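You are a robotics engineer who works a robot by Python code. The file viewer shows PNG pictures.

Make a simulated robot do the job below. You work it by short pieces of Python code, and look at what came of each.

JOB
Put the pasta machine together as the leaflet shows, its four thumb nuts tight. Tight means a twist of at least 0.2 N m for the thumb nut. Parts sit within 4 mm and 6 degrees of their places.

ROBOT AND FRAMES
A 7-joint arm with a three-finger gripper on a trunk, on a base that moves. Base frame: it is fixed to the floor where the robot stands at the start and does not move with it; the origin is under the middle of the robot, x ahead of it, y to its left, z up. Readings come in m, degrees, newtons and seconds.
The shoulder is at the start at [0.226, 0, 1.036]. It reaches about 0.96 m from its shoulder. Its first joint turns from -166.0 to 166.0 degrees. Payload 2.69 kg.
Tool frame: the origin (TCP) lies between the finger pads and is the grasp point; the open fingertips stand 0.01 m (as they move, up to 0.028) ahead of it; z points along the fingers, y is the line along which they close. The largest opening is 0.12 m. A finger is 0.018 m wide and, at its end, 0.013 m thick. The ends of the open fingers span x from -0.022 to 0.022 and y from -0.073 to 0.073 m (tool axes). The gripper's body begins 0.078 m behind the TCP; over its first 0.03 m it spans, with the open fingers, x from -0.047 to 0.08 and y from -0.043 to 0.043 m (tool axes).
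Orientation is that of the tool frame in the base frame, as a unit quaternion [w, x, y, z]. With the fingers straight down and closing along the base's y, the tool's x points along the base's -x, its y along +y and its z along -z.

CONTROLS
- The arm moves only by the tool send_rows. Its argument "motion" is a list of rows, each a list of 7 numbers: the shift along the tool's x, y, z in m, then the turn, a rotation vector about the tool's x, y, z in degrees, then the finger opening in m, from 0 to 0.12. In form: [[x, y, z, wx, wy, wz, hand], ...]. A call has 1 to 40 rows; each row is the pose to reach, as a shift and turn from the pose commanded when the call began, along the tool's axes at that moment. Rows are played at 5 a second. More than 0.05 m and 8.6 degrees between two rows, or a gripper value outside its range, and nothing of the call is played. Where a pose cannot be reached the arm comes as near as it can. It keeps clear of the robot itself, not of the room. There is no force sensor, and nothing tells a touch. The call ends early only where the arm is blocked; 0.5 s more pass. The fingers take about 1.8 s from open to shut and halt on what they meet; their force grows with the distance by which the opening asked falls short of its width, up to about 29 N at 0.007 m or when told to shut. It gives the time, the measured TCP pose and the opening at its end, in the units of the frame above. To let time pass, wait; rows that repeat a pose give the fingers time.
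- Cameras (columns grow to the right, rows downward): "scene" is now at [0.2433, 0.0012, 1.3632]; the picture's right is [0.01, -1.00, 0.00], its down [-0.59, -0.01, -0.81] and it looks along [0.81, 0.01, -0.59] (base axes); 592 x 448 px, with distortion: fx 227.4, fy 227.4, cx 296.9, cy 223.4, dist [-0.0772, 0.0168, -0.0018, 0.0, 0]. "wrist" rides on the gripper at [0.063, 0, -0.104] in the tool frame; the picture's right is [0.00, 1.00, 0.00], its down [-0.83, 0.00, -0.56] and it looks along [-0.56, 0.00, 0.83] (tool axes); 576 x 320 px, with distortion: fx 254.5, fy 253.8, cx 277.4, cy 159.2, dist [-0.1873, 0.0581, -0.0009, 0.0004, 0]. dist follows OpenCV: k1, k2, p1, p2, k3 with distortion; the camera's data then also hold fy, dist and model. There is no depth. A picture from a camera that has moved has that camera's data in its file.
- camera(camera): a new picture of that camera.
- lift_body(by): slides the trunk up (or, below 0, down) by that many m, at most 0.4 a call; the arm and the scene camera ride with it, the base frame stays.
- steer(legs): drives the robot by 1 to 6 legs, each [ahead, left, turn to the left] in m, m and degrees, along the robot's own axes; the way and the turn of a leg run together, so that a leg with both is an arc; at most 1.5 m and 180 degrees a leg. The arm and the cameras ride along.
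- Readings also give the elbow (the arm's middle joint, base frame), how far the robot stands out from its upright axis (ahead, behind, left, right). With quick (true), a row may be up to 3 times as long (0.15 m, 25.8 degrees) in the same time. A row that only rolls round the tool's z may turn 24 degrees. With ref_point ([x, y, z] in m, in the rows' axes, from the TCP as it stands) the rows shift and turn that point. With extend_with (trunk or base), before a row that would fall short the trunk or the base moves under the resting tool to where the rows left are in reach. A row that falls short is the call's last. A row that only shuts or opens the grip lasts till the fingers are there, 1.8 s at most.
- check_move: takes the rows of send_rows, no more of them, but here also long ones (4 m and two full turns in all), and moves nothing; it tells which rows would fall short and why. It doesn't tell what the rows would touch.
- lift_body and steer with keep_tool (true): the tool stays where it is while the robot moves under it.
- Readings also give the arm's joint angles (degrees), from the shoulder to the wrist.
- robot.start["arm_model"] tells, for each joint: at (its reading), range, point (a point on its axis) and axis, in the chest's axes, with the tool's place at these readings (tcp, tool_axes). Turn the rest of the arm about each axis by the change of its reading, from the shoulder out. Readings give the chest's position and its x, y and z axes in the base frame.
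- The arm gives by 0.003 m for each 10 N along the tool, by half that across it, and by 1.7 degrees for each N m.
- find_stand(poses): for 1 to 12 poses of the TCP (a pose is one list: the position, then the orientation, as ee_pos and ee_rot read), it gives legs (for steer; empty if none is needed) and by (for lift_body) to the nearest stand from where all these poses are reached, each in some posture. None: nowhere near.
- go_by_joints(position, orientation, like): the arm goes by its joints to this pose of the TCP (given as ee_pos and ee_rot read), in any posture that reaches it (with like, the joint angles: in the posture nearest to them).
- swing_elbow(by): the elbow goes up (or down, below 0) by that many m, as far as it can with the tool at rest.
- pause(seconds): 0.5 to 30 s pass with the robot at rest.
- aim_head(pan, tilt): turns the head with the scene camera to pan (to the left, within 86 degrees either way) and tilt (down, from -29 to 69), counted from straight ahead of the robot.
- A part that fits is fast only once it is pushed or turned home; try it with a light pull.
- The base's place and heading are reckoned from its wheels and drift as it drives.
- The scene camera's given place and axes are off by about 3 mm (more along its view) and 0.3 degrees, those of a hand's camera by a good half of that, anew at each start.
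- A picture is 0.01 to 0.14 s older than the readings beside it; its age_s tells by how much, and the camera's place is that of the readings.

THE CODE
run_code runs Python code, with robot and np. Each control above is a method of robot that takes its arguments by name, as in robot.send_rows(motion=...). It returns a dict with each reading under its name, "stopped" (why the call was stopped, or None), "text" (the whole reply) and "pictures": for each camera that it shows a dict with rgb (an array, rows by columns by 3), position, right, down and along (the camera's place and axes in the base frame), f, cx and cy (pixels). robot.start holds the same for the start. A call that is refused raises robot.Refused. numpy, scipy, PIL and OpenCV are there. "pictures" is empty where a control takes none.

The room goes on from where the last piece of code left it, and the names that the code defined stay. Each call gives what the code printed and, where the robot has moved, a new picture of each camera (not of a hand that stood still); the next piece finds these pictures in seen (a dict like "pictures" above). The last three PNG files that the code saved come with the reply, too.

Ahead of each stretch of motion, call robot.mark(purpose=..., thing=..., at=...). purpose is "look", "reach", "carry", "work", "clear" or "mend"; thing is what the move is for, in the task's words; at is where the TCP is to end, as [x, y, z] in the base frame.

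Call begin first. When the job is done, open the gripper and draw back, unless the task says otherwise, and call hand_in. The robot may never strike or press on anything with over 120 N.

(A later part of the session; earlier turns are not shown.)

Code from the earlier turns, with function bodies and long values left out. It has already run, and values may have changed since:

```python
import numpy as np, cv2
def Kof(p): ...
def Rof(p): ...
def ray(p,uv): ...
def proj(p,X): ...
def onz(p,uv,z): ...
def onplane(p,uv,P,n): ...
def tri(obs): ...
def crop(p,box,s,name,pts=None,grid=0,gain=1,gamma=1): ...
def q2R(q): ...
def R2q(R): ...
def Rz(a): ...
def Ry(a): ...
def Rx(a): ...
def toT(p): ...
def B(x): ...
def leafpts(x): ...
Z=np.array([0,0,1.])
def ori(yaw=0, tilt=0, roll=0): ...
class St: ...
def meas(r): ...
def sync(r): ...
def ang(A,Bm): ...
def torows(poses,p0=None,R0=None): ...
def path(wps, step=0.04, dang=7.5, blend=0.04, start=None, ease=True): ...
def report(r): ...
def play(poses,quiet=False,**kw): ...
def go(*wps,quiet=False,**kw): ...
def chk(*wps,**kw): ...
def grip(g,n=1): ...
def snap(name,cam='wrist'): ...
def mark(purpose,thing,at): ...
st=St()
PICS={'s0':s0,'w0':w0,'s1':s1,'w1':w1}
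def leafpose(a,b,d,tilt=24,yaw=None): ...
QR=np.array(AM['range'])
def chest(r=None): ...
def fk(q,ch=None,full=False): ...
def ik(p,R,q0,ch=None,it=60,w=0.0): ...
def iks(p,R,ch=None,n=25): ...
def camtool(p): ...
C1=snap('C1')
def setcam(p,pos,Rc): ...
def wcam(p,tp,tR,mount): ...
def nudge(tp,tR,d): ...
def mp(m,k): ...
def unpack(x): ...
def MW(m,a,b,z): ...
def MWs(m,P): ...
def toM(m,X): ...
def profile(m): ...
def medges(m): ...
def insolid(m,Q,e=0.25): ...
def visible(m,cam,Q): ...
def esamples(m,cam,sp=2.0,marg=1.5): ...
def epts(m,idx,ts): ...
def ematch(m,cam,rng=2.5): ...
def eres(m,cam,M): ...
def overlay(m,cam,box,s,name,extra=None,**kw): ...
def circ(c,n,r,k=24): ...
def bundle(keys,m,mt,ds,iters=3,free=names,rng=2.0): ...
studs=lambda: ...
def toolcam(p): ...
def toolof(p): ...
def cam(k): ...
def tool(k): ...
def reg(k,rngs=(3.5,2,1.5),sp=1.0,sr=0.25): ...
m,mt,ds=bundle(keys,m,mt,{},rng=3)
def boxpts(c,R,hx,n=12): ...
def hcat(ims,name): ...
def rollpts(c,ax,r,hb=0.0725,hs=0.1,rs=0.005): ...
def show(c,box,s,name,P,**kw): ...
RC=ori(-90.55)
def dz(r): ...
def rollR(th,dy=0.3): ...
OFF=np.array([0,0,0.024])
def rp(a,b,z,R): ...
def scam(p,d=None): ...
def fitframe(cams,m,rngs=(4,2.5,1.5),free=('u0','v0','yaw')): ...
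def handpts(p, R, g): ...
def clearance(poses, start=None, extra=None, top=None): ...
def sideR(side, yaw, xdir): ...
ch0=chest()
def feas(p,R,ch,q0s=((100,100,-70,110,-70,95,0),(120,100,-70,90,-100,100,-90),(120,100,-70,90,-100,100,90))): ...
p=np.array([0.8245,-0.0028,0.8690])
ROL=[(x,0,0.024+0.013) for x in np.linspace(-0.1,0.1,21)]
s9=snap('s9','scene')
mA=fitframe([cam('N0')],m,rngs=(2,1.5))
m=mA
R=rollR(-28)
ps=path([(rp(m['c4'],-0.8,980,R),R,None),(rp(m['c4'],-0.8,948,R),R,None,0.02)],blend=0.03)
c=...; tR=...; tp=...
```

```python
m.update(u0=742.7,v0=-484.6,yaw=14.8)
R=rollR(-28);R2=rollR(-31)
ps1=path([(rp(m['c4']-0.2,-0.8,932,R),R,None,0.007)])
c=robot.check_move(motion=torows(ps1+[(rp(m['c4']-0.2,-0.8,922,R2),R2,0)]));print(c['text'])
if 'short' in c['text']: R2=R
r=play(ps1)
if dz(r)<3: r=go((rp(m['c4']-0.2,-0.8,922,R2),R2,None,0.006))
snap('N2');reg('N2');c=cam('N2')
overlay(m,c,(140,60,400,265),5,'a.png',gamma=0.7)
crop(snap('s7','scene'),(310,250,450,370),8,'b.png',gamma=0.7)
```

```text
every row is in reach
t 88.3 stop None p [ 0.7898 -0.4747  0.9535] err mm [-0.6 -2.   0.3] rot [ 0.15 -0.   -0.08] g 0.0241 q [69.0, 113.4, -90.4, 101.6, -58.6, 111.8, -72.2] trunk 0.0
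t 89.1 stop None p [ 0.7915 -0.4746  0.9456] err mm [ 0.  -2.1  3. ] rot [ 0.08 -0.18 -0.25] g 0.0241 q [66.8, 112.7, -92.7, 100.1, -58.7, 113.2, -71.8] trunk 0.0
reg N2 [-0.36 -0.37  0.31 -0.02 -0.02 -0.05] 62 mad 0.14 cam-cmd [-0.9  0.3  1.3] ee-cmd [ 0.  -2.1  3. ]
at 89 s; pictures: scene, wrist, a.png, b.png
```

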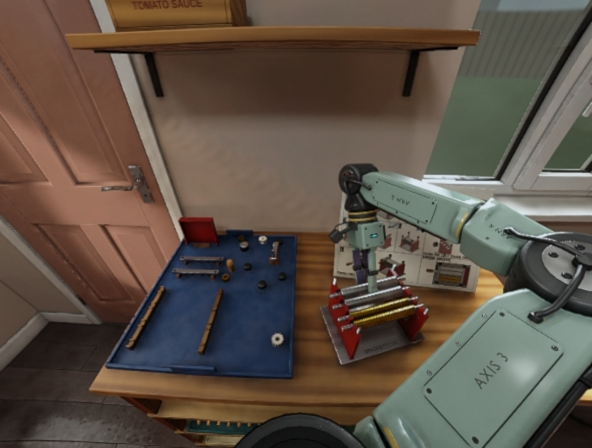

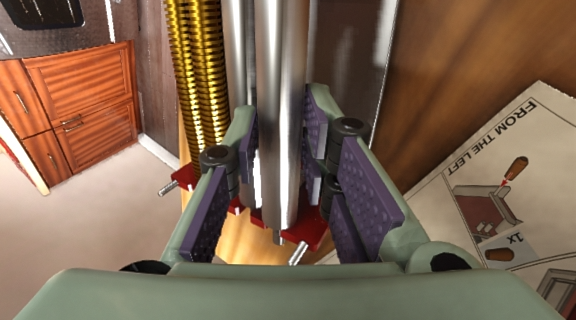

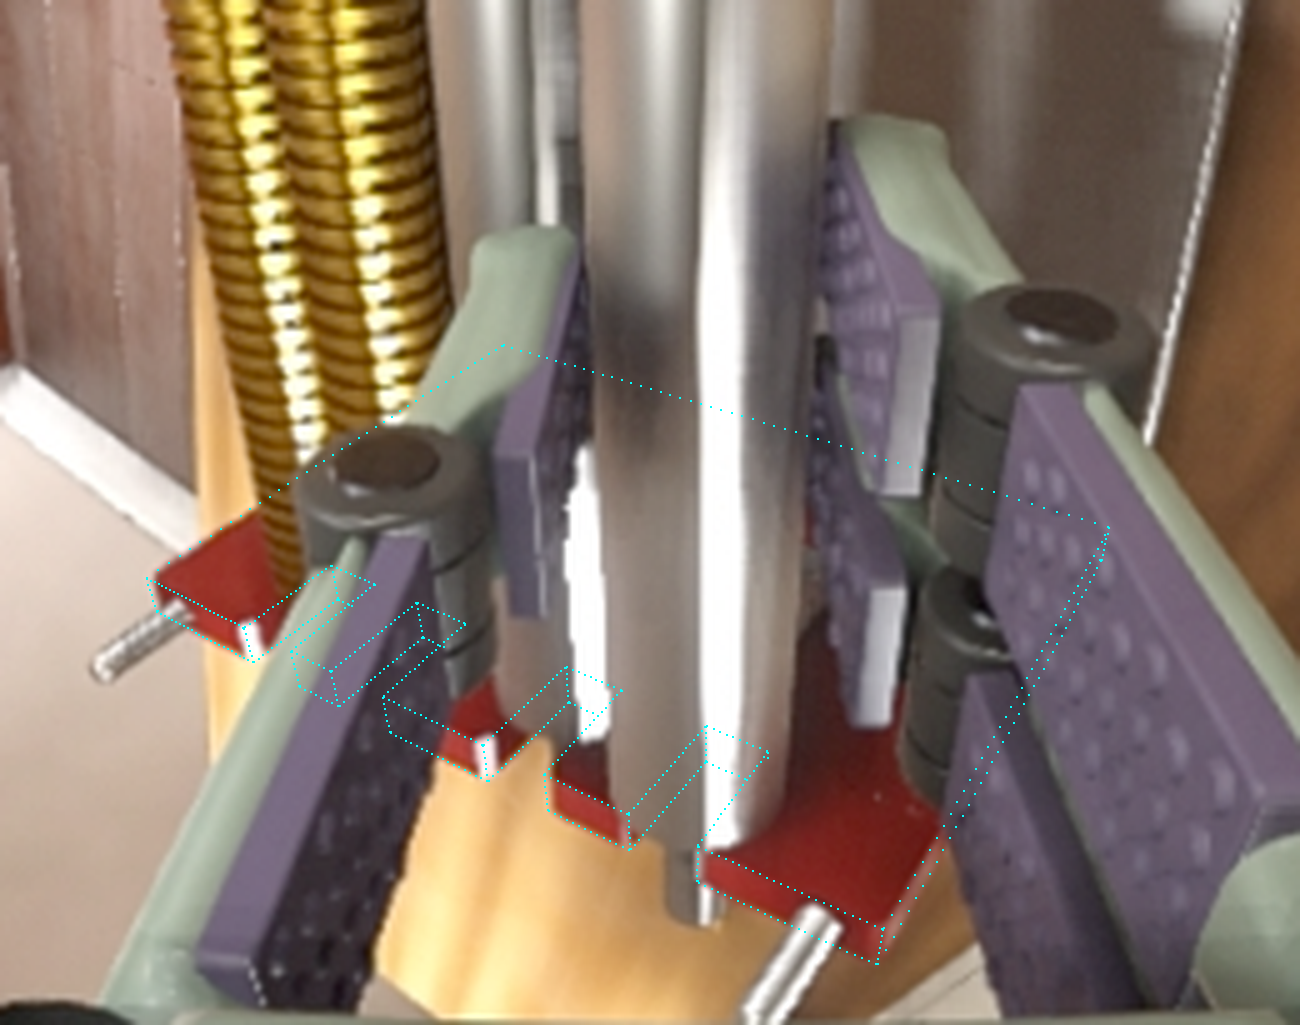

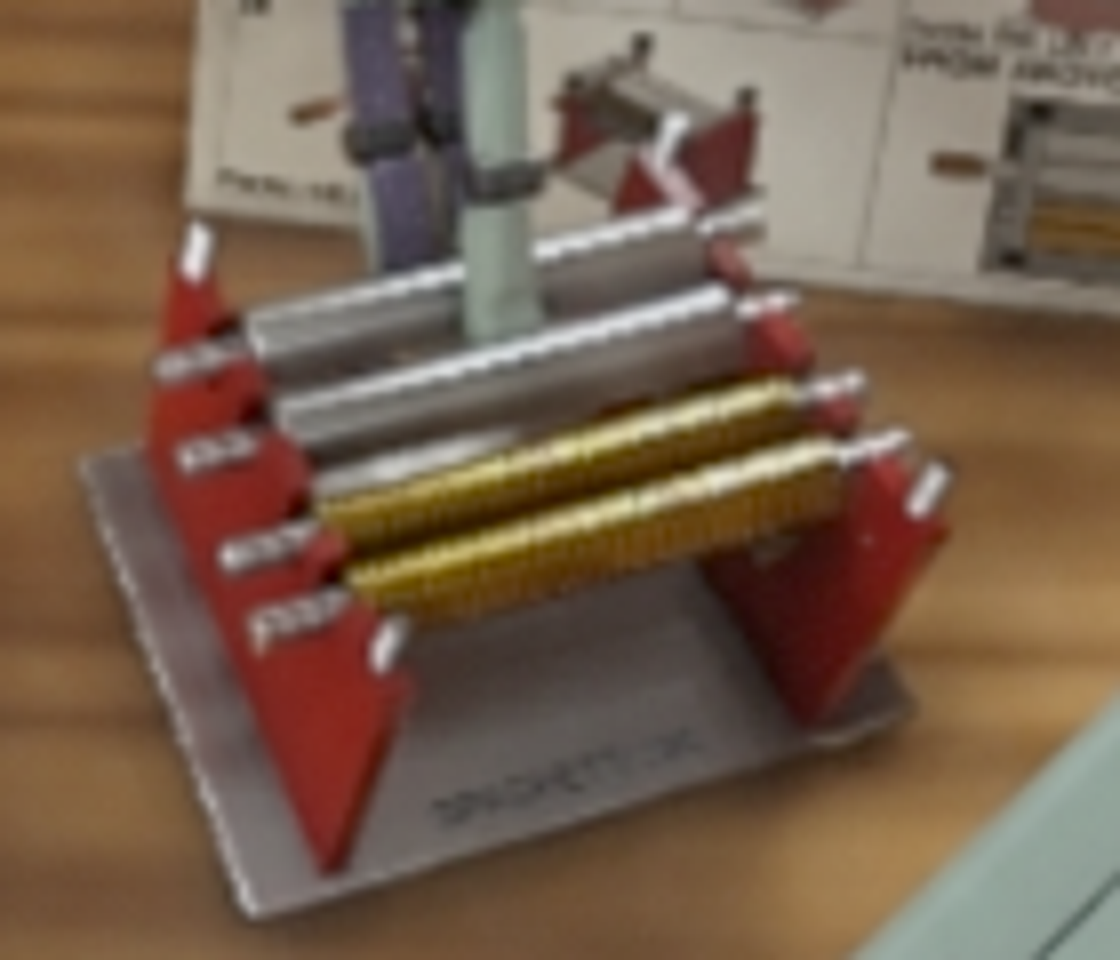

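```python
mark('clear','smooth roller',st.p+[0,0,0.04])
go((st.p,None,0.037),ease=False,quiet=True)
Rv=rollR(0,0)
mark('mend','pasta machine frame',MW(m,0.5,0,921))
ps=path([(st.p+[0,0,0.028],rollR(-22,0),0.05),(MW(m,0.5,0,968),Rv,0.118),(MW(m,0.5,0,921),Rv,0.118,0.02)],blend=0.012)
clearance(ps);play(ps)
snap('N3');reg('N3');overlay(m,cam('N3'),(60,0,520,265),3,'a.png',gamma=0.7)
```

```text
clearance to plates/studs 50.7 mm at row 7
t 91.9 stop None p [ 0.7436 -0.4849  0.9222] err mm [ 0.4 -0.5  1.2] rot [-0.17 -0.15  0.  ] g 0.1178 q [95.1, 105.8, -77.3, 127.0, -69.9, 90.3, -70.9] trunk 0.0
reg N3 [-0.62  0.18  1.03 -0.06  0.08 -0.01] 100 mad 0.21 cam-cmd [-0.8 -0.5 -0.5] ee-cmd [ 0.4 -0.5  1.2]
at 92 s; pictures: scene, wrist, a.png
```

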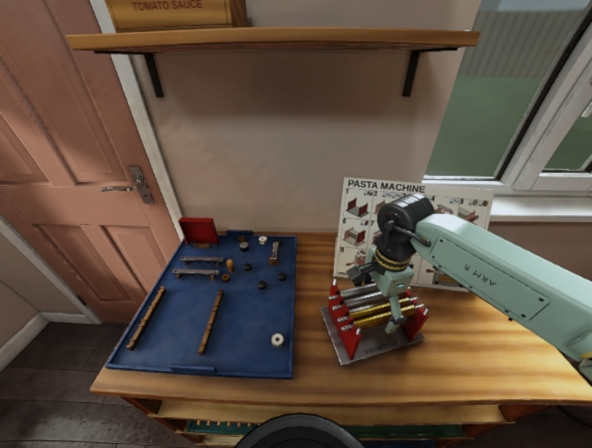

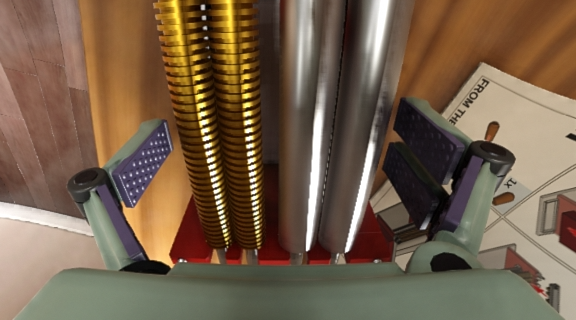

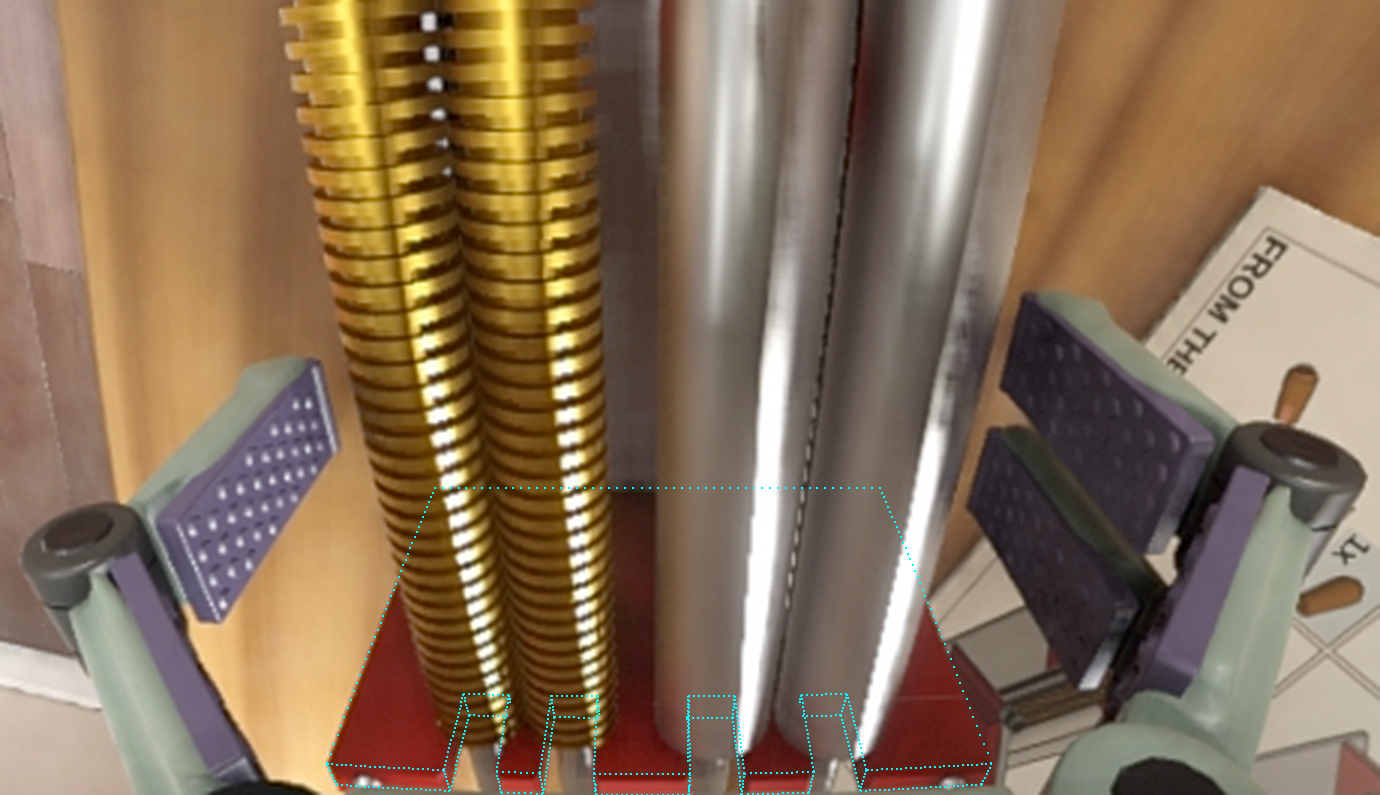

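```python
grip(0.09)
snap('N4');crop(PICS['N4'],(60,0,520,265),3,'a.png',gamma=0.7)
mt_={**m,'u0':716.0,'v0':-511.0,'yaw':-2.5}
Rn=Rz(mt_['yaw'])@ori(-90)
mark('mend','pasta machine frame',MW(mt_,0.5,0,921))
if 0.09<st.r['gripper_width']<0.104:
    go((MW(mt_,0.5,0,921),Rn,None,0.005),dang=2.5)
    snap('N5');crop(PICS['N5'],(60,0,520,265),3,'b.png',gamma=0.7)
    crop(snap('s10','scene'),(310,250,450,370),8,'c.png',gamma=0.7)
```

```text
t 97.0 stop None p [ 0.7438 -0.4848  0.9223] err mm [ 0.6 -0.3  1.3] rot [-0.17 -0.15  0.  ] g 0.0984 q [95.2, 105.8, -77.2, 127.0, -69.9, 90.3, -71.0] trunk 0.0
t 99.1 stop None p [ 0.7211 -0.5091  0.9225] err mm [4.6 2.  1.5] rot [ 0.53 -0.21  1.59] g 0.099 q [101.6, 106.5, -77.0, 128.4, -68.8, 89.2, -60.4] trunk 0.0
at 100 s; pictures: scene, wrist, a.png, b.png, c.png
```

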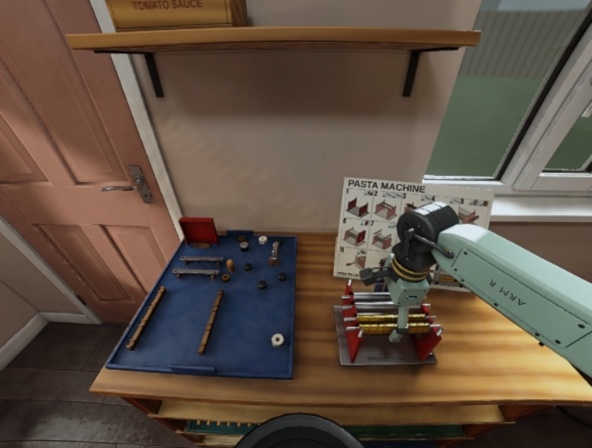

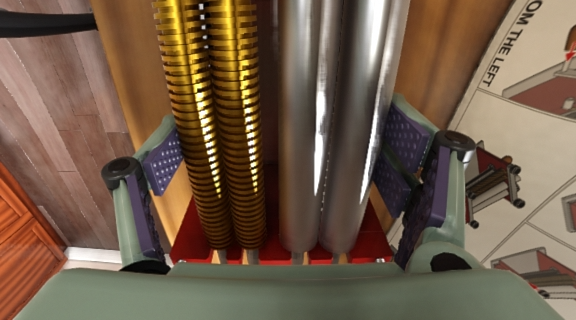

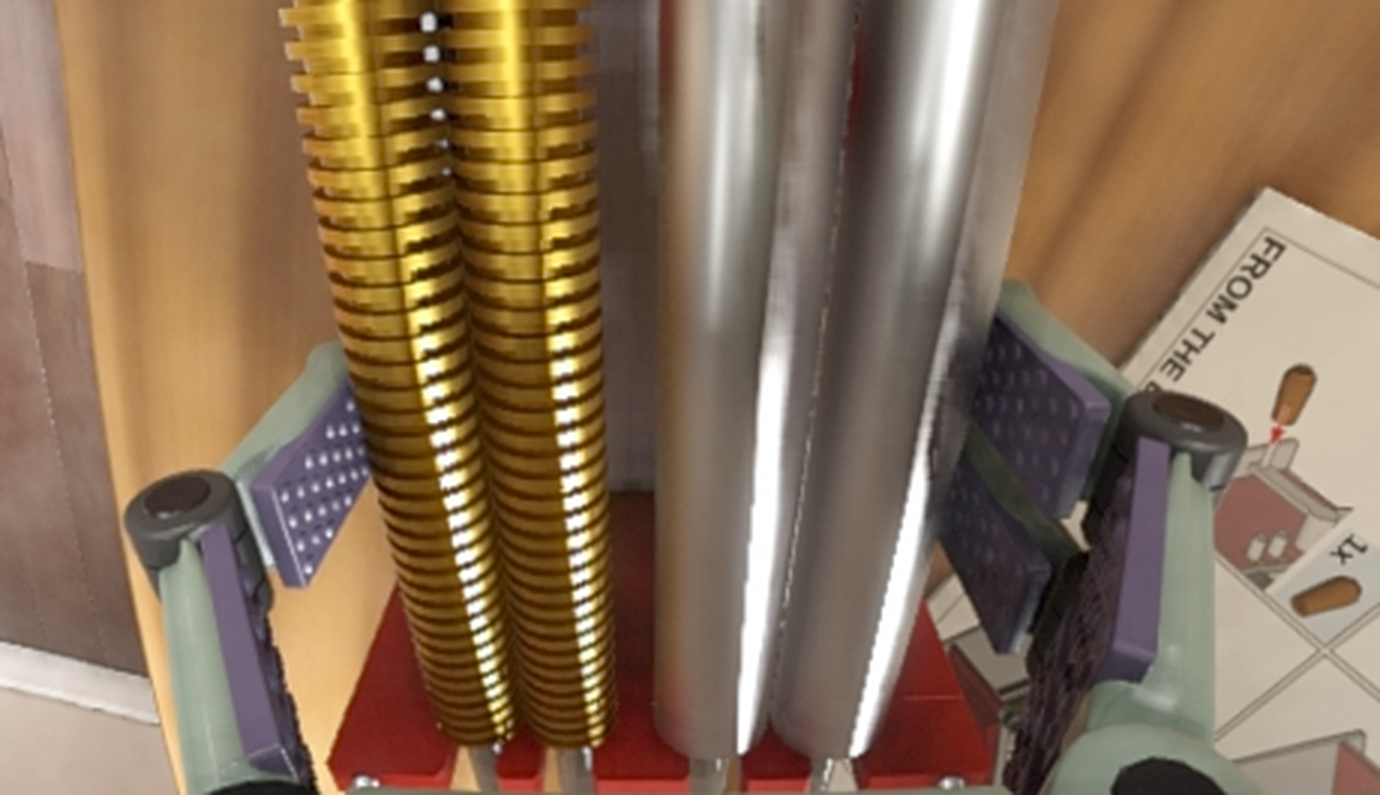

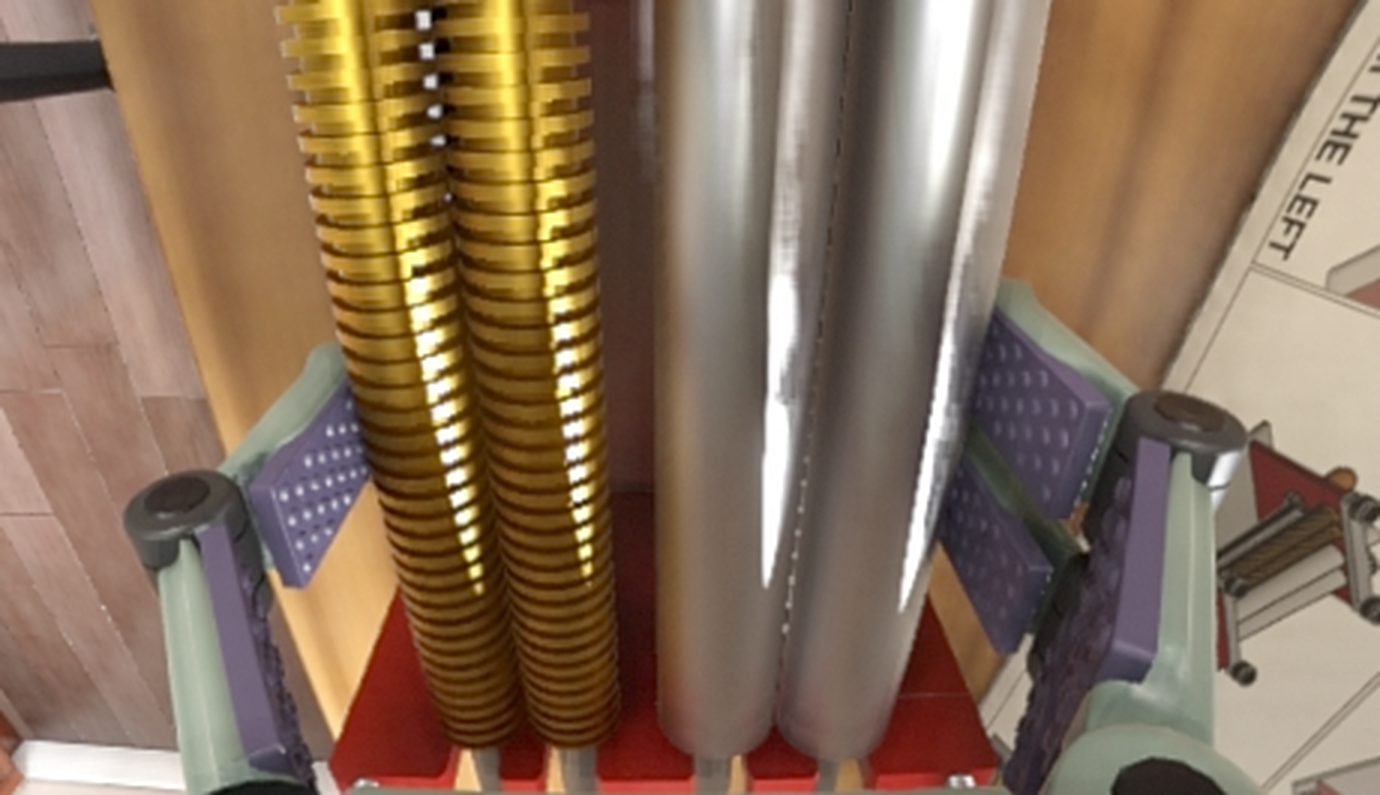

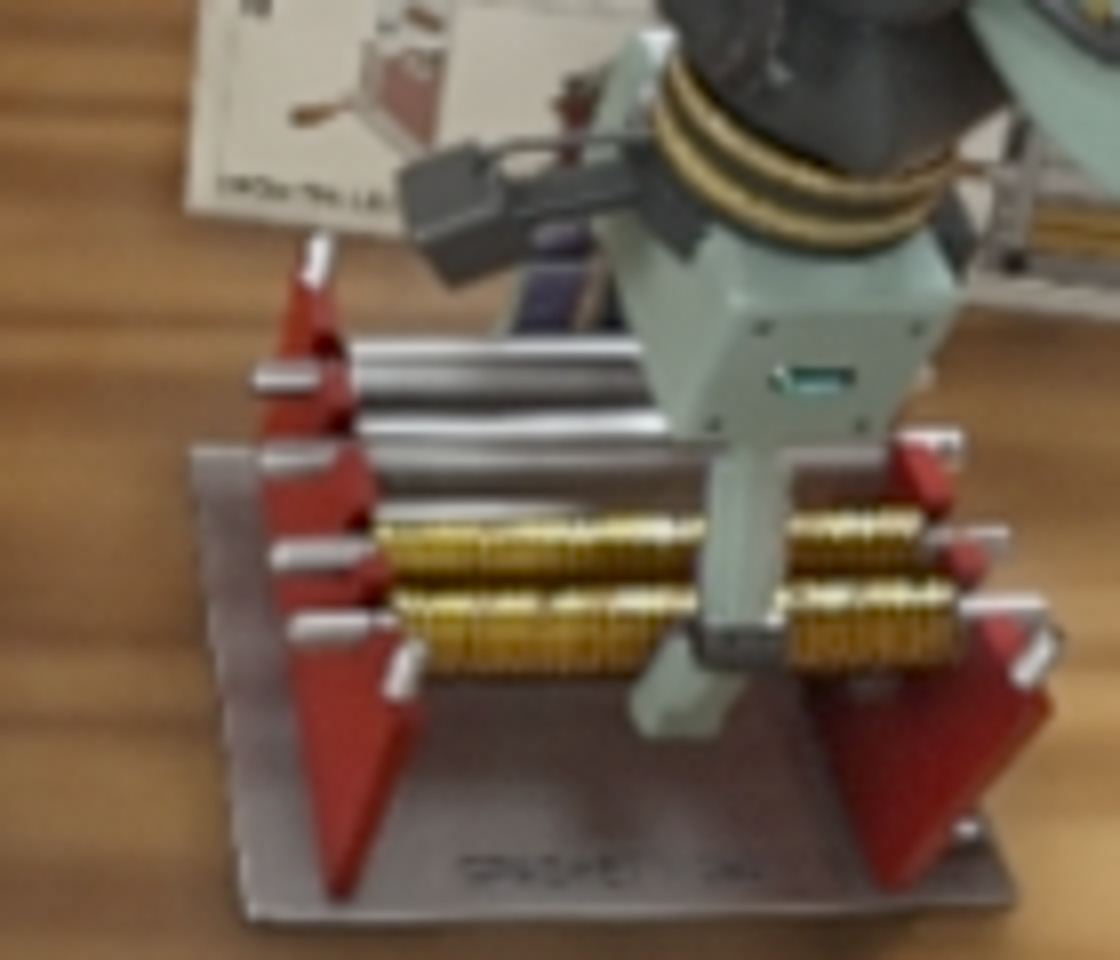

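```python
ds['D1']=np.array([0,0,3.2,0,0,0.]);ds['D0']=np.array([0,0,-0.5,0,0,0.])
d0,d1,d2,e0,e2,e4,e6=[cam(k) for k in('D0','D1','D2','E0','E2','E4','E6')]
crop(d2,(375,110,576,250),7,'a.png',grid=10,gamma=0.7)
crop(e0,(420,130,576,275),8,'b.png',grid=10,gamma=0.7)
crop(e2,(420,150,576,275),8,'c.png',grid=10,gamma=0.7)
```

```text
at 100 s; pictures: a.png, b.png, c.png
```

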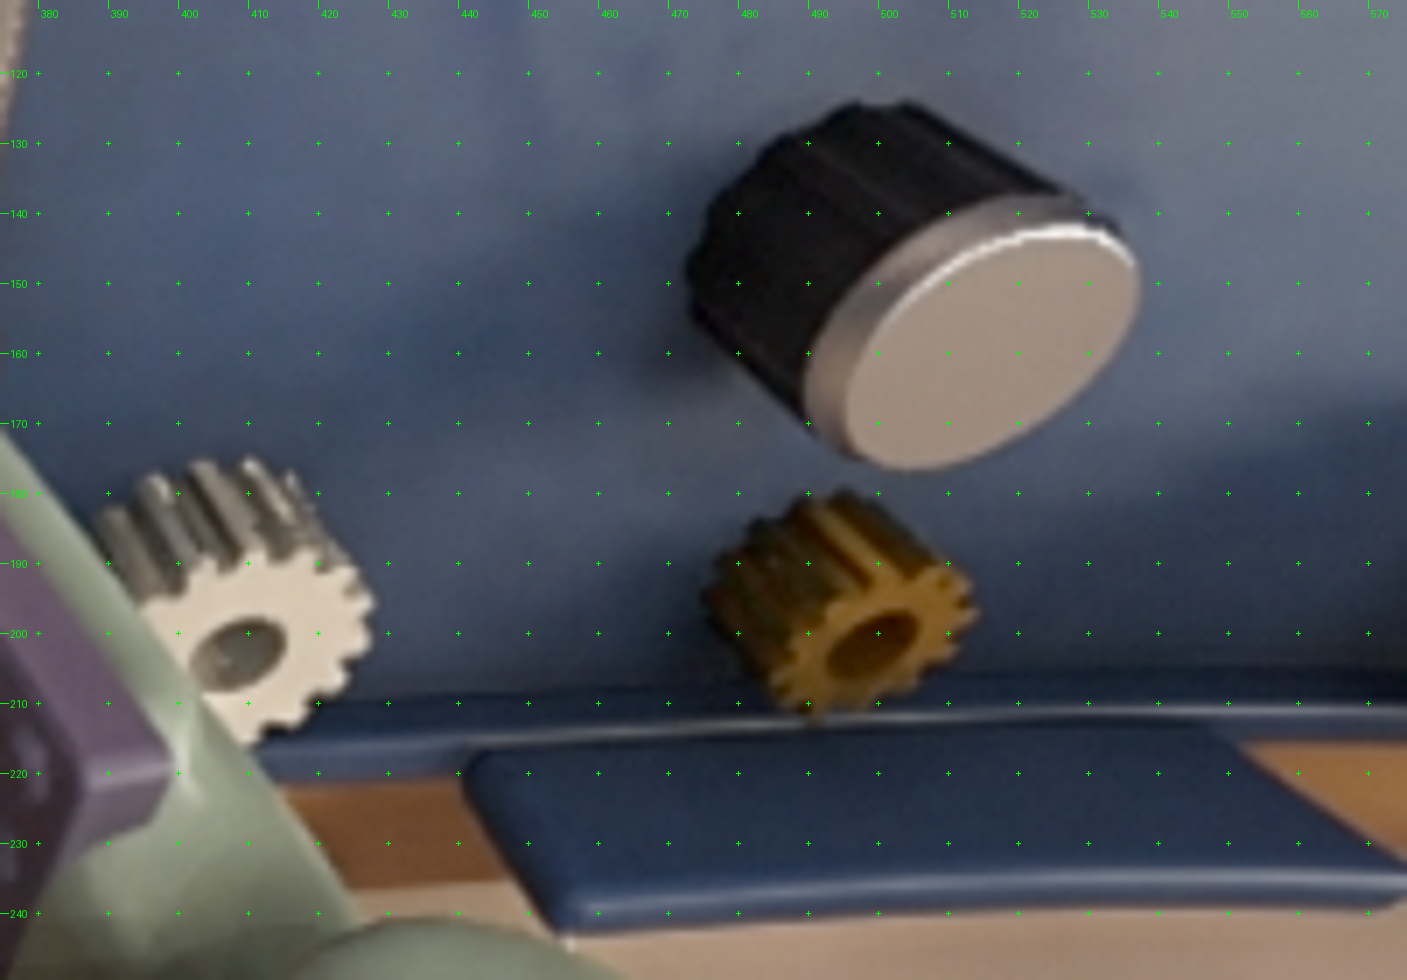

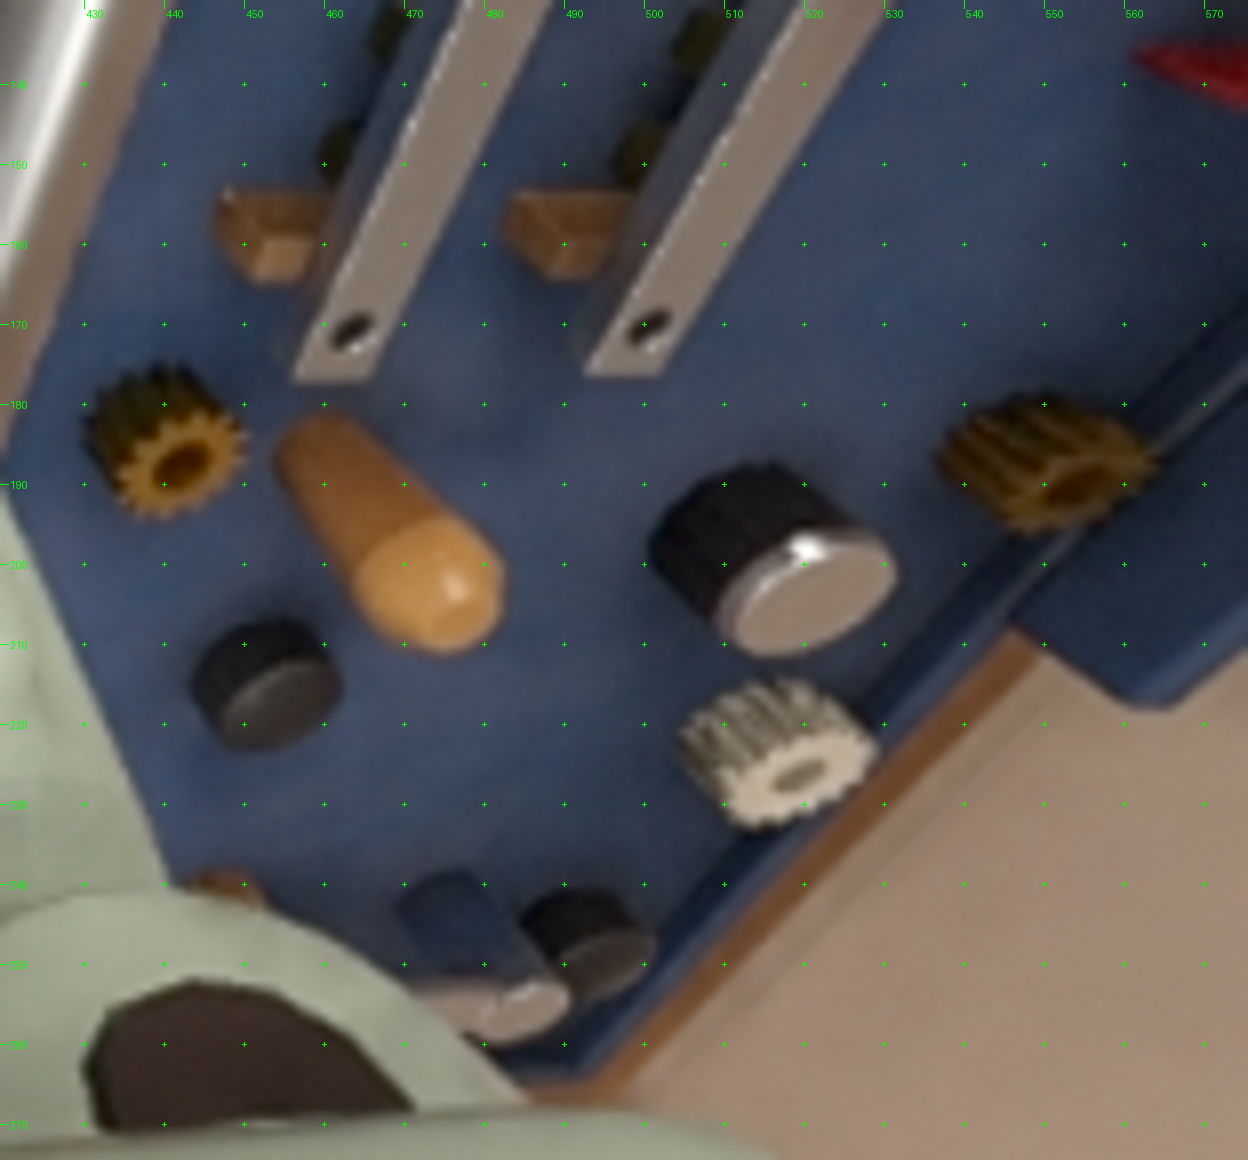

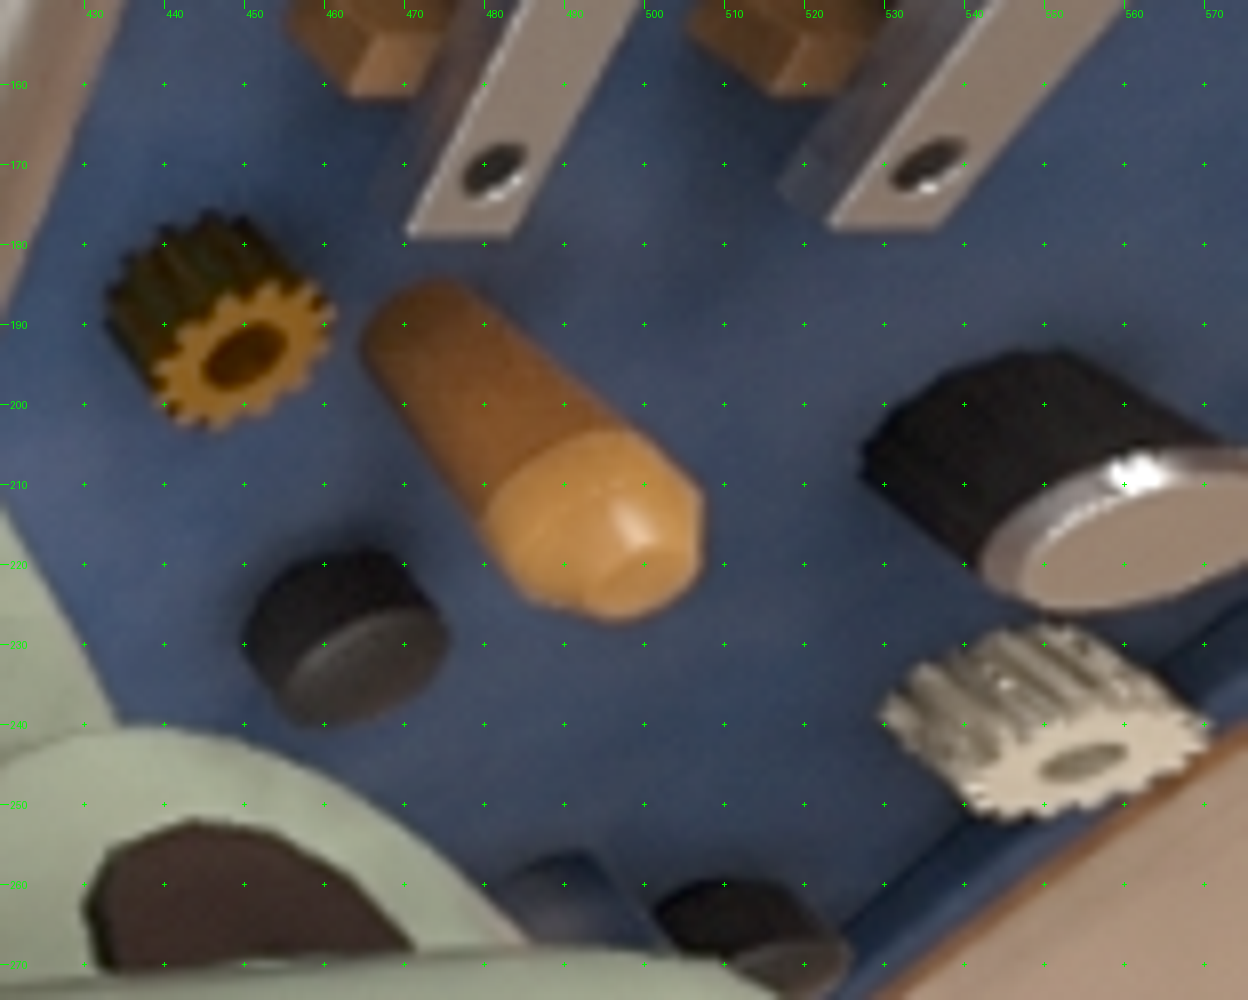

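```python
c0,c1,cm=cam('C0'),cam('C1'),cam('M0')
PT={}
for n,obs in dict(wg1=[(cm,(461.1,104.7)),(c0,(179.6,61.1))],
 wg2=[(d2,(408.5,203)),(d1,(426.5,196.3)),(e0,(519.3,226.3)),(e2,(554.8,244.6))],
 bg2=[(d2,(499,201.8)),(d1,(513,196.3)),(d0,(451.3,177)),(e0,(554.5,190.3))],
 bg1=[(cm,(509.3,212.3)),(c0,(330.3,235.7)),(e0,(442.2,187.5)),(e2,(450,194))],
 knob=[(d2,(516,159)),(d0,(455,144)),(e0,(521,204.3))],
 handle=[(e0,(477.5,208)),(e2,(499.3,222))],
 n1=[(e0,(454.7,217.5)),(e2,(465,232.7)),(c0,(278,254)),(d0,(457,31))],
 h1a=[(e0,(463.5,171)),(e2,(481.2,170.7)),(c0,(353.7,248.3)),(cm,(526.3,220.2))],h2a=[(e0,(500.6,170.3)),(e2,(535.4,170)),(e6,(430.2,170.8))]).items():
    X,e=tri(obs);PT[n]=X;print(n,X,e.round(1))
print('rim inner bottom',onz(d2,(440,209),.824),onz(d2,(520,206),.824),'top',onz(d2,(430,215.3),.834),onz(d2,(520,211.5),.834))
print('grip top',onplane(d2,(455,239.5),(1.078,0,0),np.array([1,0,0.])),onplane(d2,(441,217.5),(1.078,0,0),np.array([1,0,0.])))
z=PT['wg1'][2]
for uv in[(173.3,60),(186.2,62),(179.3,54.5),(180.3,67.8),(161.8,58),(179.8,79)]: print(np.linalg.norm(onz(c0,uv,z)-PT['wg1'])*2e3,end=' ')
show(c1,(80,20,160,95),14,'a.png',np.vstack([circ(PT['wg1'],Z,r,40) for r in(0.005,0.0135)]),grid=10)
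```

```text
wg1 [ 0.6953 -0.2582  0.8387] [0.2 0.4]
wg2 [ 1.0571 -0.1778  0.8389] [1.7 1.1 0.7 1.7]
bg2 [ 1.0611 -0.1002  0.8398] [0.5 1.2 0.8 1.5]
bg1 [ 0.8799 -0.0891  0.8383] [0.6 0.5 0.6 1.1]
knob [ 1.0168 -0.1195  0.847 ] [1.9 1.5 1.4]
handle [ 0.9337 -0.1124  0.8557] [0.3 0.4]
n1 [ 0.9247 -0.1475  0.8387] [0.5 1.  0.3 1.4]
h1a [ 0.8921 -0.0565  0.8464] [0.6 1.2 0.6 0.6]
h2a [ 0.9498 -0.0591  0.8437] [0.1 0.9 0.8]
rim inner bottom [ 1.0823 -0.1343  0.824 ] [ 1.0841 -0.053   0.824 ] top [ 1.0782 -0.1503  0.834 ] [ 1.0801 -0.0644  0.834 ]
grip top [ 1.078  -0.1425  0.859 ] [ 1.078  -0.1423  0.8372]
10.374142086555683 10.83826753339014 11.028984974713786 10.140896341172871 29.444722630704746 28.794291147341102
at 100 s; pictures: a.png
```

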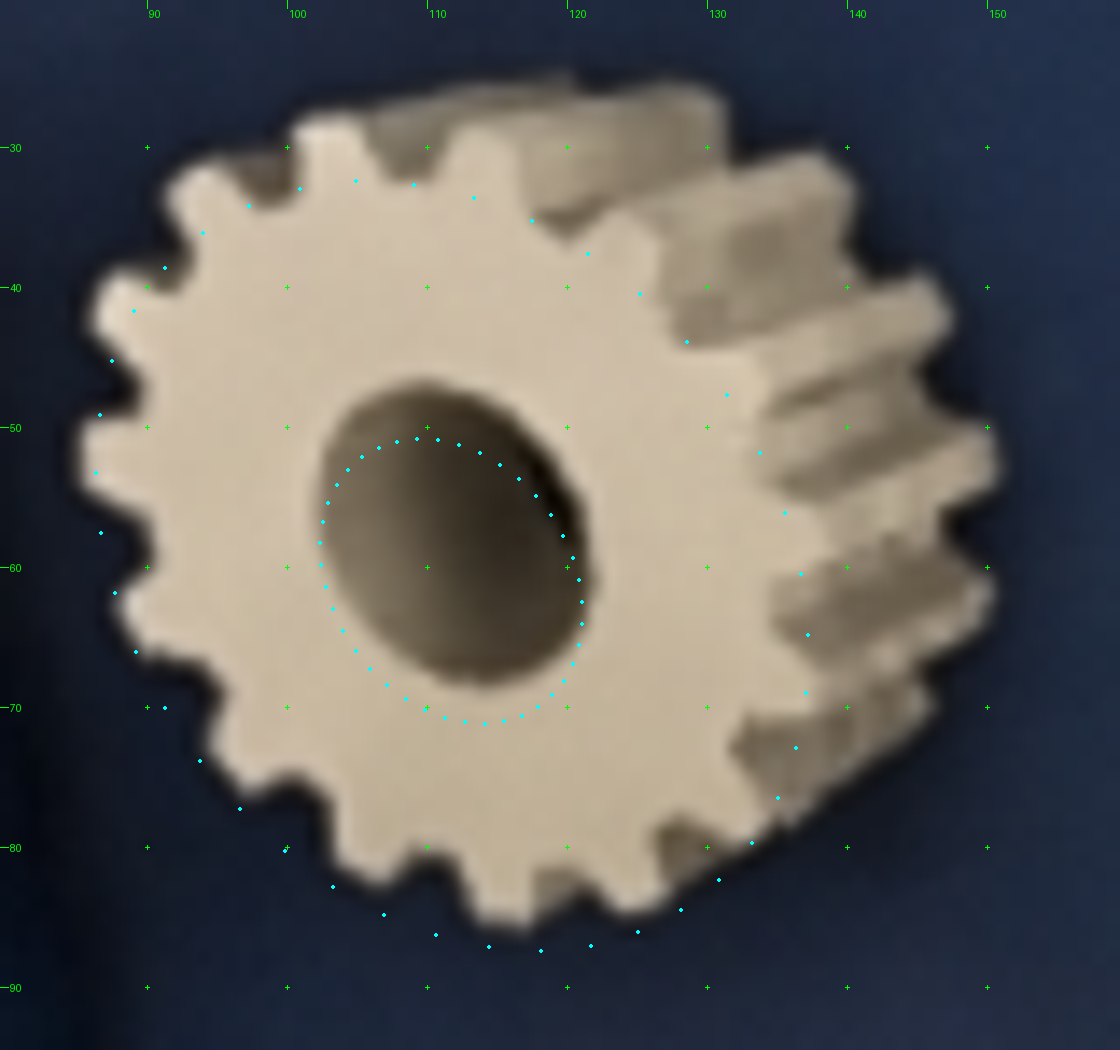

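```python
print('handle foot',onz(e2,(473.5,191.5),.824),onz(e0,(460,186.5),.824),onz(c0,(315.5,246),.824))
print('bulb',*tri([(e2,(493.5,215)),(e0,(473,203)),(cm,(505,236.5))]))
print('bar1 corners',[onz(e2,uv,.8455).round(4) for uv in((470,179),(483.5,179))],[onz(e0,uv,.8455).round(4) for uv in((456,177),(466,177))])
print('block',[onz(e0,uv,.824).round(4) for uv in((446.5,153.5),(446,158))],onz(e0,(451,164.5),.838))
crop(d0,(470,0,576,200),6,'a.png',grid=10,gamma=0.7)
crop(e4,(400,130,576,270),7,'b.png',grid=10,gamma=0.7)
```

```text
handle foot [ 0.92   -0.0994  0.824 ] [ 0.9207 -0.101   0.824 ] [ 0.9215 -0.096   0.824 ]
bulb [ 0.9162 -0.0978  0.86  ] [0.9695 0.4978 0.3216]
bar1 corners [array([ 0.8845, -0.065 ,  0.8455]), array([ 0.8988, -0.0655,  0.8455])] [array([ 0.8856, -0.0666,  0.8455]), array([ 0.9004, -0.0671,  0.8455])]
block [array([ 0.8765, -0.0459,  0.824 ]), array([ 0.8784, -0.0527,  0.824 ])] [ 0.8772 -0.0529  0.838 ]
at 100 s; pictures: a.png, b.png
```

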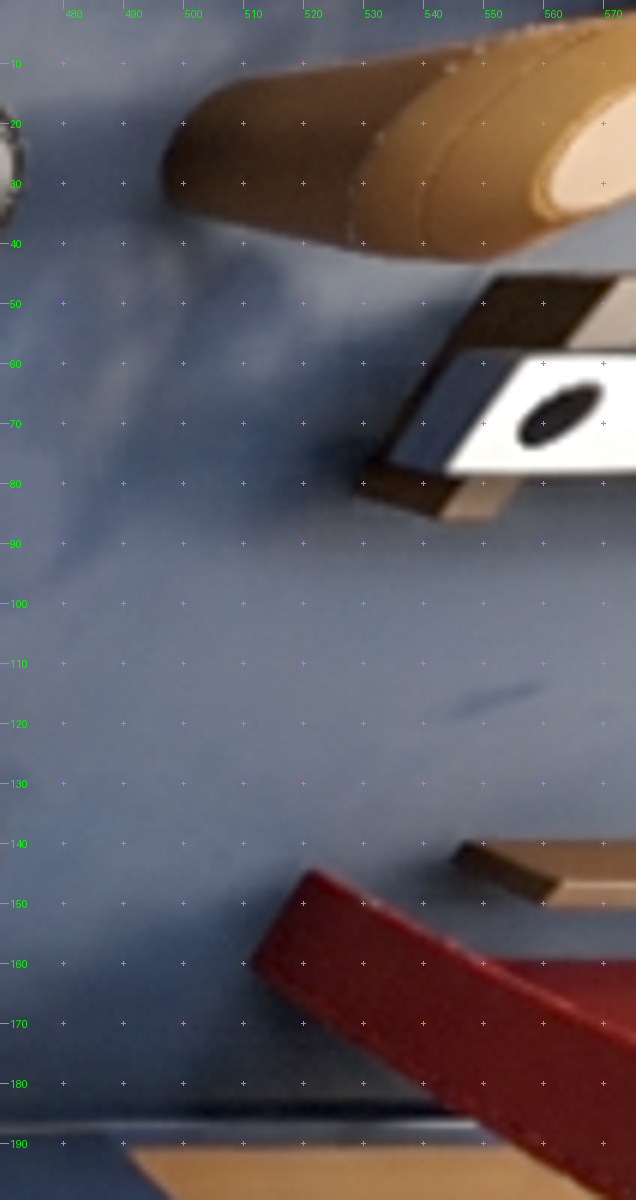

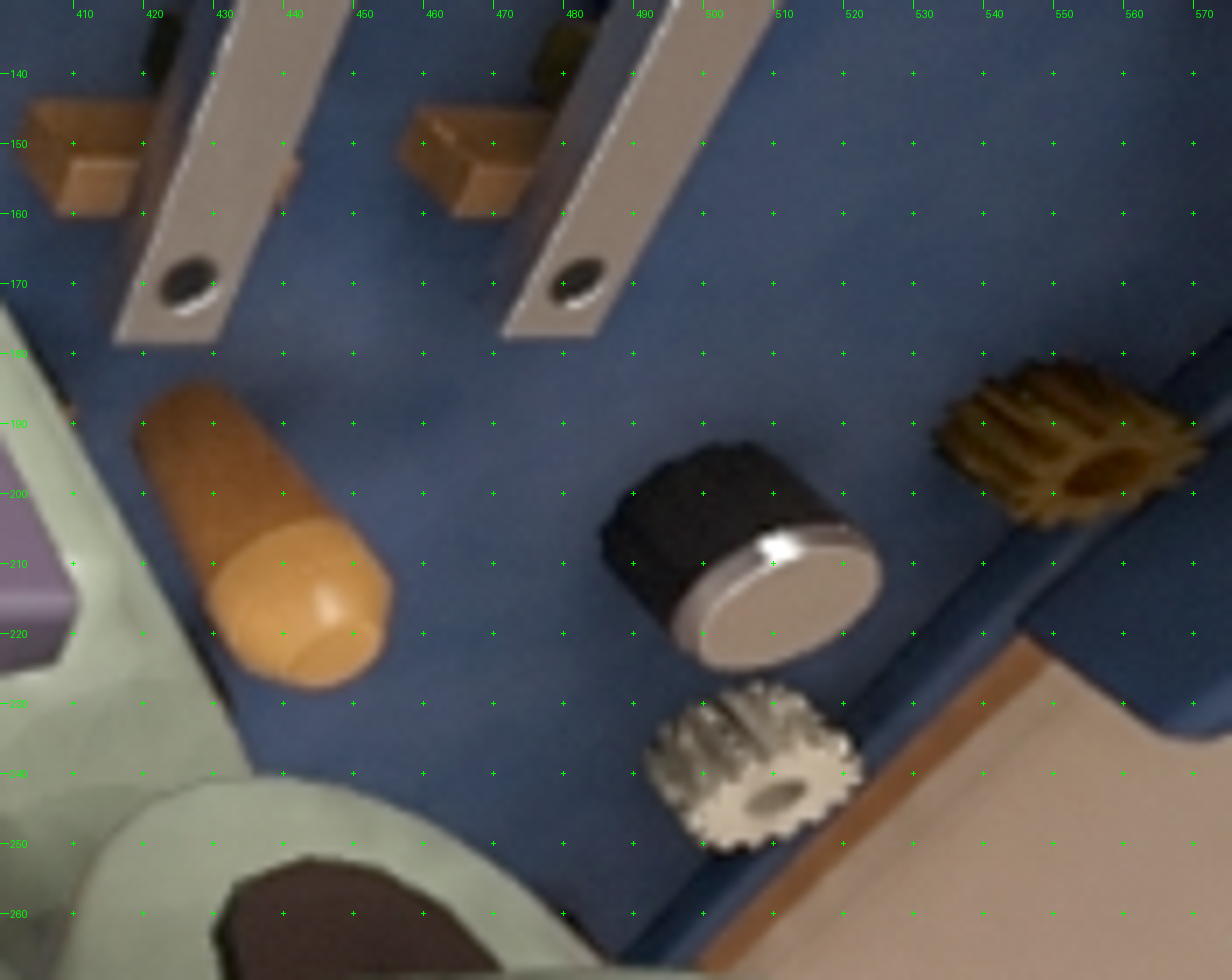

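```python
ct=wcam(C1,np.zeros(3),np.eye(3),mt)
print('knuckle',onplane(ct,(338,124),(0.023,0,0),np.array([1,0,0.])),onplane(ct,(357,128),(0.022,0,0),np.array([1,0,0.])),'tip outer',onplane(ct,(319,88),(0.022,0,0),np.array([1,0,0.])))
PT['handle']=np.array([0.918,-0.098,0.87])
OBST={'handle':('c',(0.918,-0.098),0.0085,0.824,0.85),'handleb':('c',(0.918,-0.098),0.0108,0.85,0.872),
 'bar1':('b',(0.885,0.9),(-0.0655,0.08),0.824,0.846),'blk1':('b',(0.877,0.908),(-0.053,-0.044),0.824,0.838),
 'bar2':('b',(0.941,0.957),(-0.0665,0.08),0.824,0.846),'knob':('c',(1.0168,-0.1195),0.0145,0.824,0.848),
 'rimB':('b',(1.079,1.09),(-0.3,0.13),0.82,0.8345),'gripB':('b',(1.079,1.09),(-0.143,-0.03),0.82,0.86),'rimR':('b',(0.6,1.09),(-0.3,-0.289),0.82,0.8345),
 'n1':('c',(0.9247,-0.1475),0.012,0.824,0.839),'n2':('c',(0.856,-0.2025),0.012,0.824,0.839),'n3':('c',(0.888,-0.257),0.012,0.824,0.839),'n4':('c',(1.05,-0.237),0.012,0.824,0.839),
 'crank':('b',(0.945,1.03),(-0.237,-0.217),0.824,0.853),'pin':('c',(0.953,-0.227),0.004,0.85,0.885),'cblk':('b',(0.944,0.96),(-0.243,-0.212),0.824,0.845),
 'wg2':('c',(1.0571,-0.1778),0.0145,0.824,0.839),'bg2':('c',(1.0611,-0.1002),0.0115,0.824,0.839),'wg1':('c',(0.695,-0.258),0.0145,0.824,0.839),'bg1':('c',(0.88,-0.0888),0.0115,0.824,0.839),
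 'rack':('b',(0.655,0.84),(-0.094,-0.082),0.824,0.845),'cover':('b',(1.01,1.06),(-0.035,0.1),0.824,0.94)}
def fingerpts(g):
    P=[]
    for s,xw in((1,0.022),(-1,0.009)):
        for x in np.linspace(-xw,xw,12 if s>0 else 6):
            for z,th in((0.028,0.011),(0.023,0.012),(0.016,0.013),(0.008,0.015),(0,0.017),(-0.006,0.021),(-0.014,0.023),(-0.022,0.023)):
                for y in np.linspace(g/2,g/2+th,5): P.append((x,s*y,z))
    return np.array(P)
def obsd(H,skip=()):
    best=(1,None)
    for k,o in OBST.items():
        if k in skip: continue
        if o[0]=='c': dxy=np.hypot(H[:,0]-o[1][0],H[:,1]-o[1][1])-o[2]
        else:
            dx=np.maximum(o[1][0]-H[:,0],H[:,0]-o[1][1]);dy=np.maximum(o[2][0]-H[:,1],H[:,1]-o[2][1]);dxy=np.where((dx>0)&(dy>0),np.hypot(dx,dy),np.maximum(dx,dy))
        dzz=H[:,2]-o[4];d=np.where((dxy>0)&(dzz>0),np.hypot(dxy,dzz),np.maximum(dxy,dzz)).min()
        if d<best[0]: best=(d,k)
    return best
def scan(name,g,skip=(),yaws=range(-270,30,10),xo=0,z=0.854):
    F=fingerpts(g);s=''
    for y in yaws:
        R=ori(y);p=np.r_[PT[name][:2],z]-R@[xo,0,0];d,k=obsd(p+F@R.T,(name,)+tuple(skip));s+='%d:%.1f%s '%(y,d*1e3,k)
    print(name,s)
scan('bg1',0.029);scan('bg2',0.029);scan('wg1',0.036);scan('wg2',0.035)
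```

```text
knuckle [ 0.023   0.0204 -0.023 ] [ 0.022   0.0272 -0.024 ] tip outer [0.022  0.0199 0.0205]
bg1 -270:-8.2handleb -260:-4.4handleb -250:1.6handleb -240:1.4bar1 -230:-1.0bar1 -220:-3.2bar1 -210:-2.9bar1 -200:-2.6bar1 -190:-2.5bar1 -180:-3.9bar1 -170:0.2bar1 -160:-0.0handleb -150:-4.2handleb -140:-9.3handleb -130:-10.1handleb -120:-8.4handleb -110:-7.2handleb -100:-7.2handleb -90:-8.0handleb -80:-9.3handleb -70:-9.4handleb -60:-7.3bar1 -50:-4.8bar1 -40:-3.9bar1 -30:-3.2bar1 -20:-2.4bar1 -10:-2.4bar1 0:-3.9bar1 10:-6.6bar1 20:-6.8bar1 
bg2 -270:-5.4gripB -260:-5.5rimB -250:-5.5rimB -240:-5.3gripB -230:-5.5gripB -220:-5.4gripB -210:-5.3gripB -200:-1.4gripB -190:-1.3rimB -180:-4.1rimB -170:-5.3gripB -160:-5.5gripB -150:-5.5gripB -140:-5.4gripB -130:-5.5gripB -120:-5.5gripB -110:-5.4rimB -100:-5.5rimB -90:-5.4gripB -80:-5.5rimB -70:-5.4rimB -60:-5.5gripB -50:-5.5gripB -40:-5.4gripB -30:-5.5gripB -20:-5.5gripB -10:-5.3gripB 0:-4.1rimB 10:-1.3rimB 20:-1.4gripB 
wg1 -270:8.8rimR -260:3.9rimR -250:-0.2rimR -240:-3.3rimR -230:-4.7rimR -220:-5.4rimR -210:-5.4rimR -200:-4.0rimR -190:-2.6rimR -180:0.8rimR -170:-2.6rimR -160:-4.0rimR -150:-5.4rimR -140:-5.4rimR -130:-4.7rimR -120:-3.3rimR -110:-0.2rimR -100:3.9rimR -90:8.8rimR -80:12.2rimR -70:12.0rimR -60:8.0rimR -50:4.6rimR -40:2.0rimR -30:0.3rimR -20:-0.5rimR -10:-0.3rimR 0:0.8rimR 10:-0.3rimR 20:-0.5rimR 
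wg2 -270:-4.4rimB -260:-5.2rimB -250:-5.5rimB -240:-5.5rimB -230:-5.3rimB -220:-3.5rimB -210:-0.6rimB -200:1.8gripB -190:3.3rimB -180:-0.1rimB -170:-4.7rimB -160:-5.3rimB -150:-5.2rimB -140:-5.4rimB -130:-5.4rimB -120:-5.4rimB -110:-5.4rimB -100:-5.2rimB -90:-4.4rimB -80:-5.2rimB -70:-5.4rimB -60:-5.4rimB -50:-5.4rimB -40:-5.4rimB -30:-5.2rimB -20:-5.3rimB -10:-4.7rimB 0:-0.1rimB 10:3.3rimB 20:3.4rimB
at 100 s; pictures: none, as the robot has not moved
```

```python
m.update(u0=720,v0=-508,yaw=-0.6)
mark('clear','pasta machine frame',st.p+[0,0,0.08])
go((st.p+[0.003,0.002,0],Rz(-1)@ori(-90),0.116),ease=False,quiet=True)
XO=0.0045
RG=ori(-90);pg=np.r_[PT['wg1'][:2],0.856]-RG@[XO,0,0]
mark('reach','white gear',pg)
ps=path([(st.p+[0,0,0.085],None,None),(pg+[0,-0.02,0.145],RG,0.06),(pg+[0,0,0.04],RG,0.042,0.03)],blend=0.035)
if clearance(ps)>15: play(ps)
snap('G0');s11=snap('s11','scene')
m=fitframe([scam(s11)],m)
show(cam('G0'),(200,30,360,170),7,'a.png',np.vstack([circ(PT['wg1'],Z,r,40) for r in(0.0052,0.0142)]),grid=10)
```

```text
clearance to plates/studs 32.8 mm at row 4
t 104.1 stop None p [ 0.6948 -0.2635  0.8968] err mm [-0.5 -0.8  0.8] rot [ 0.22 -0.13 -0.24] g 0.0416 q [66.4, 107.6, -75.2, 143.5, -68.0, 84.1, -11.4] trunk 0.0
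frame {'u0': 718.77, 'v0': -505.38, 'yaw': -0.03} [(202, 0.23)]
at 104 s; pictures: scene, wrist, a.png
```

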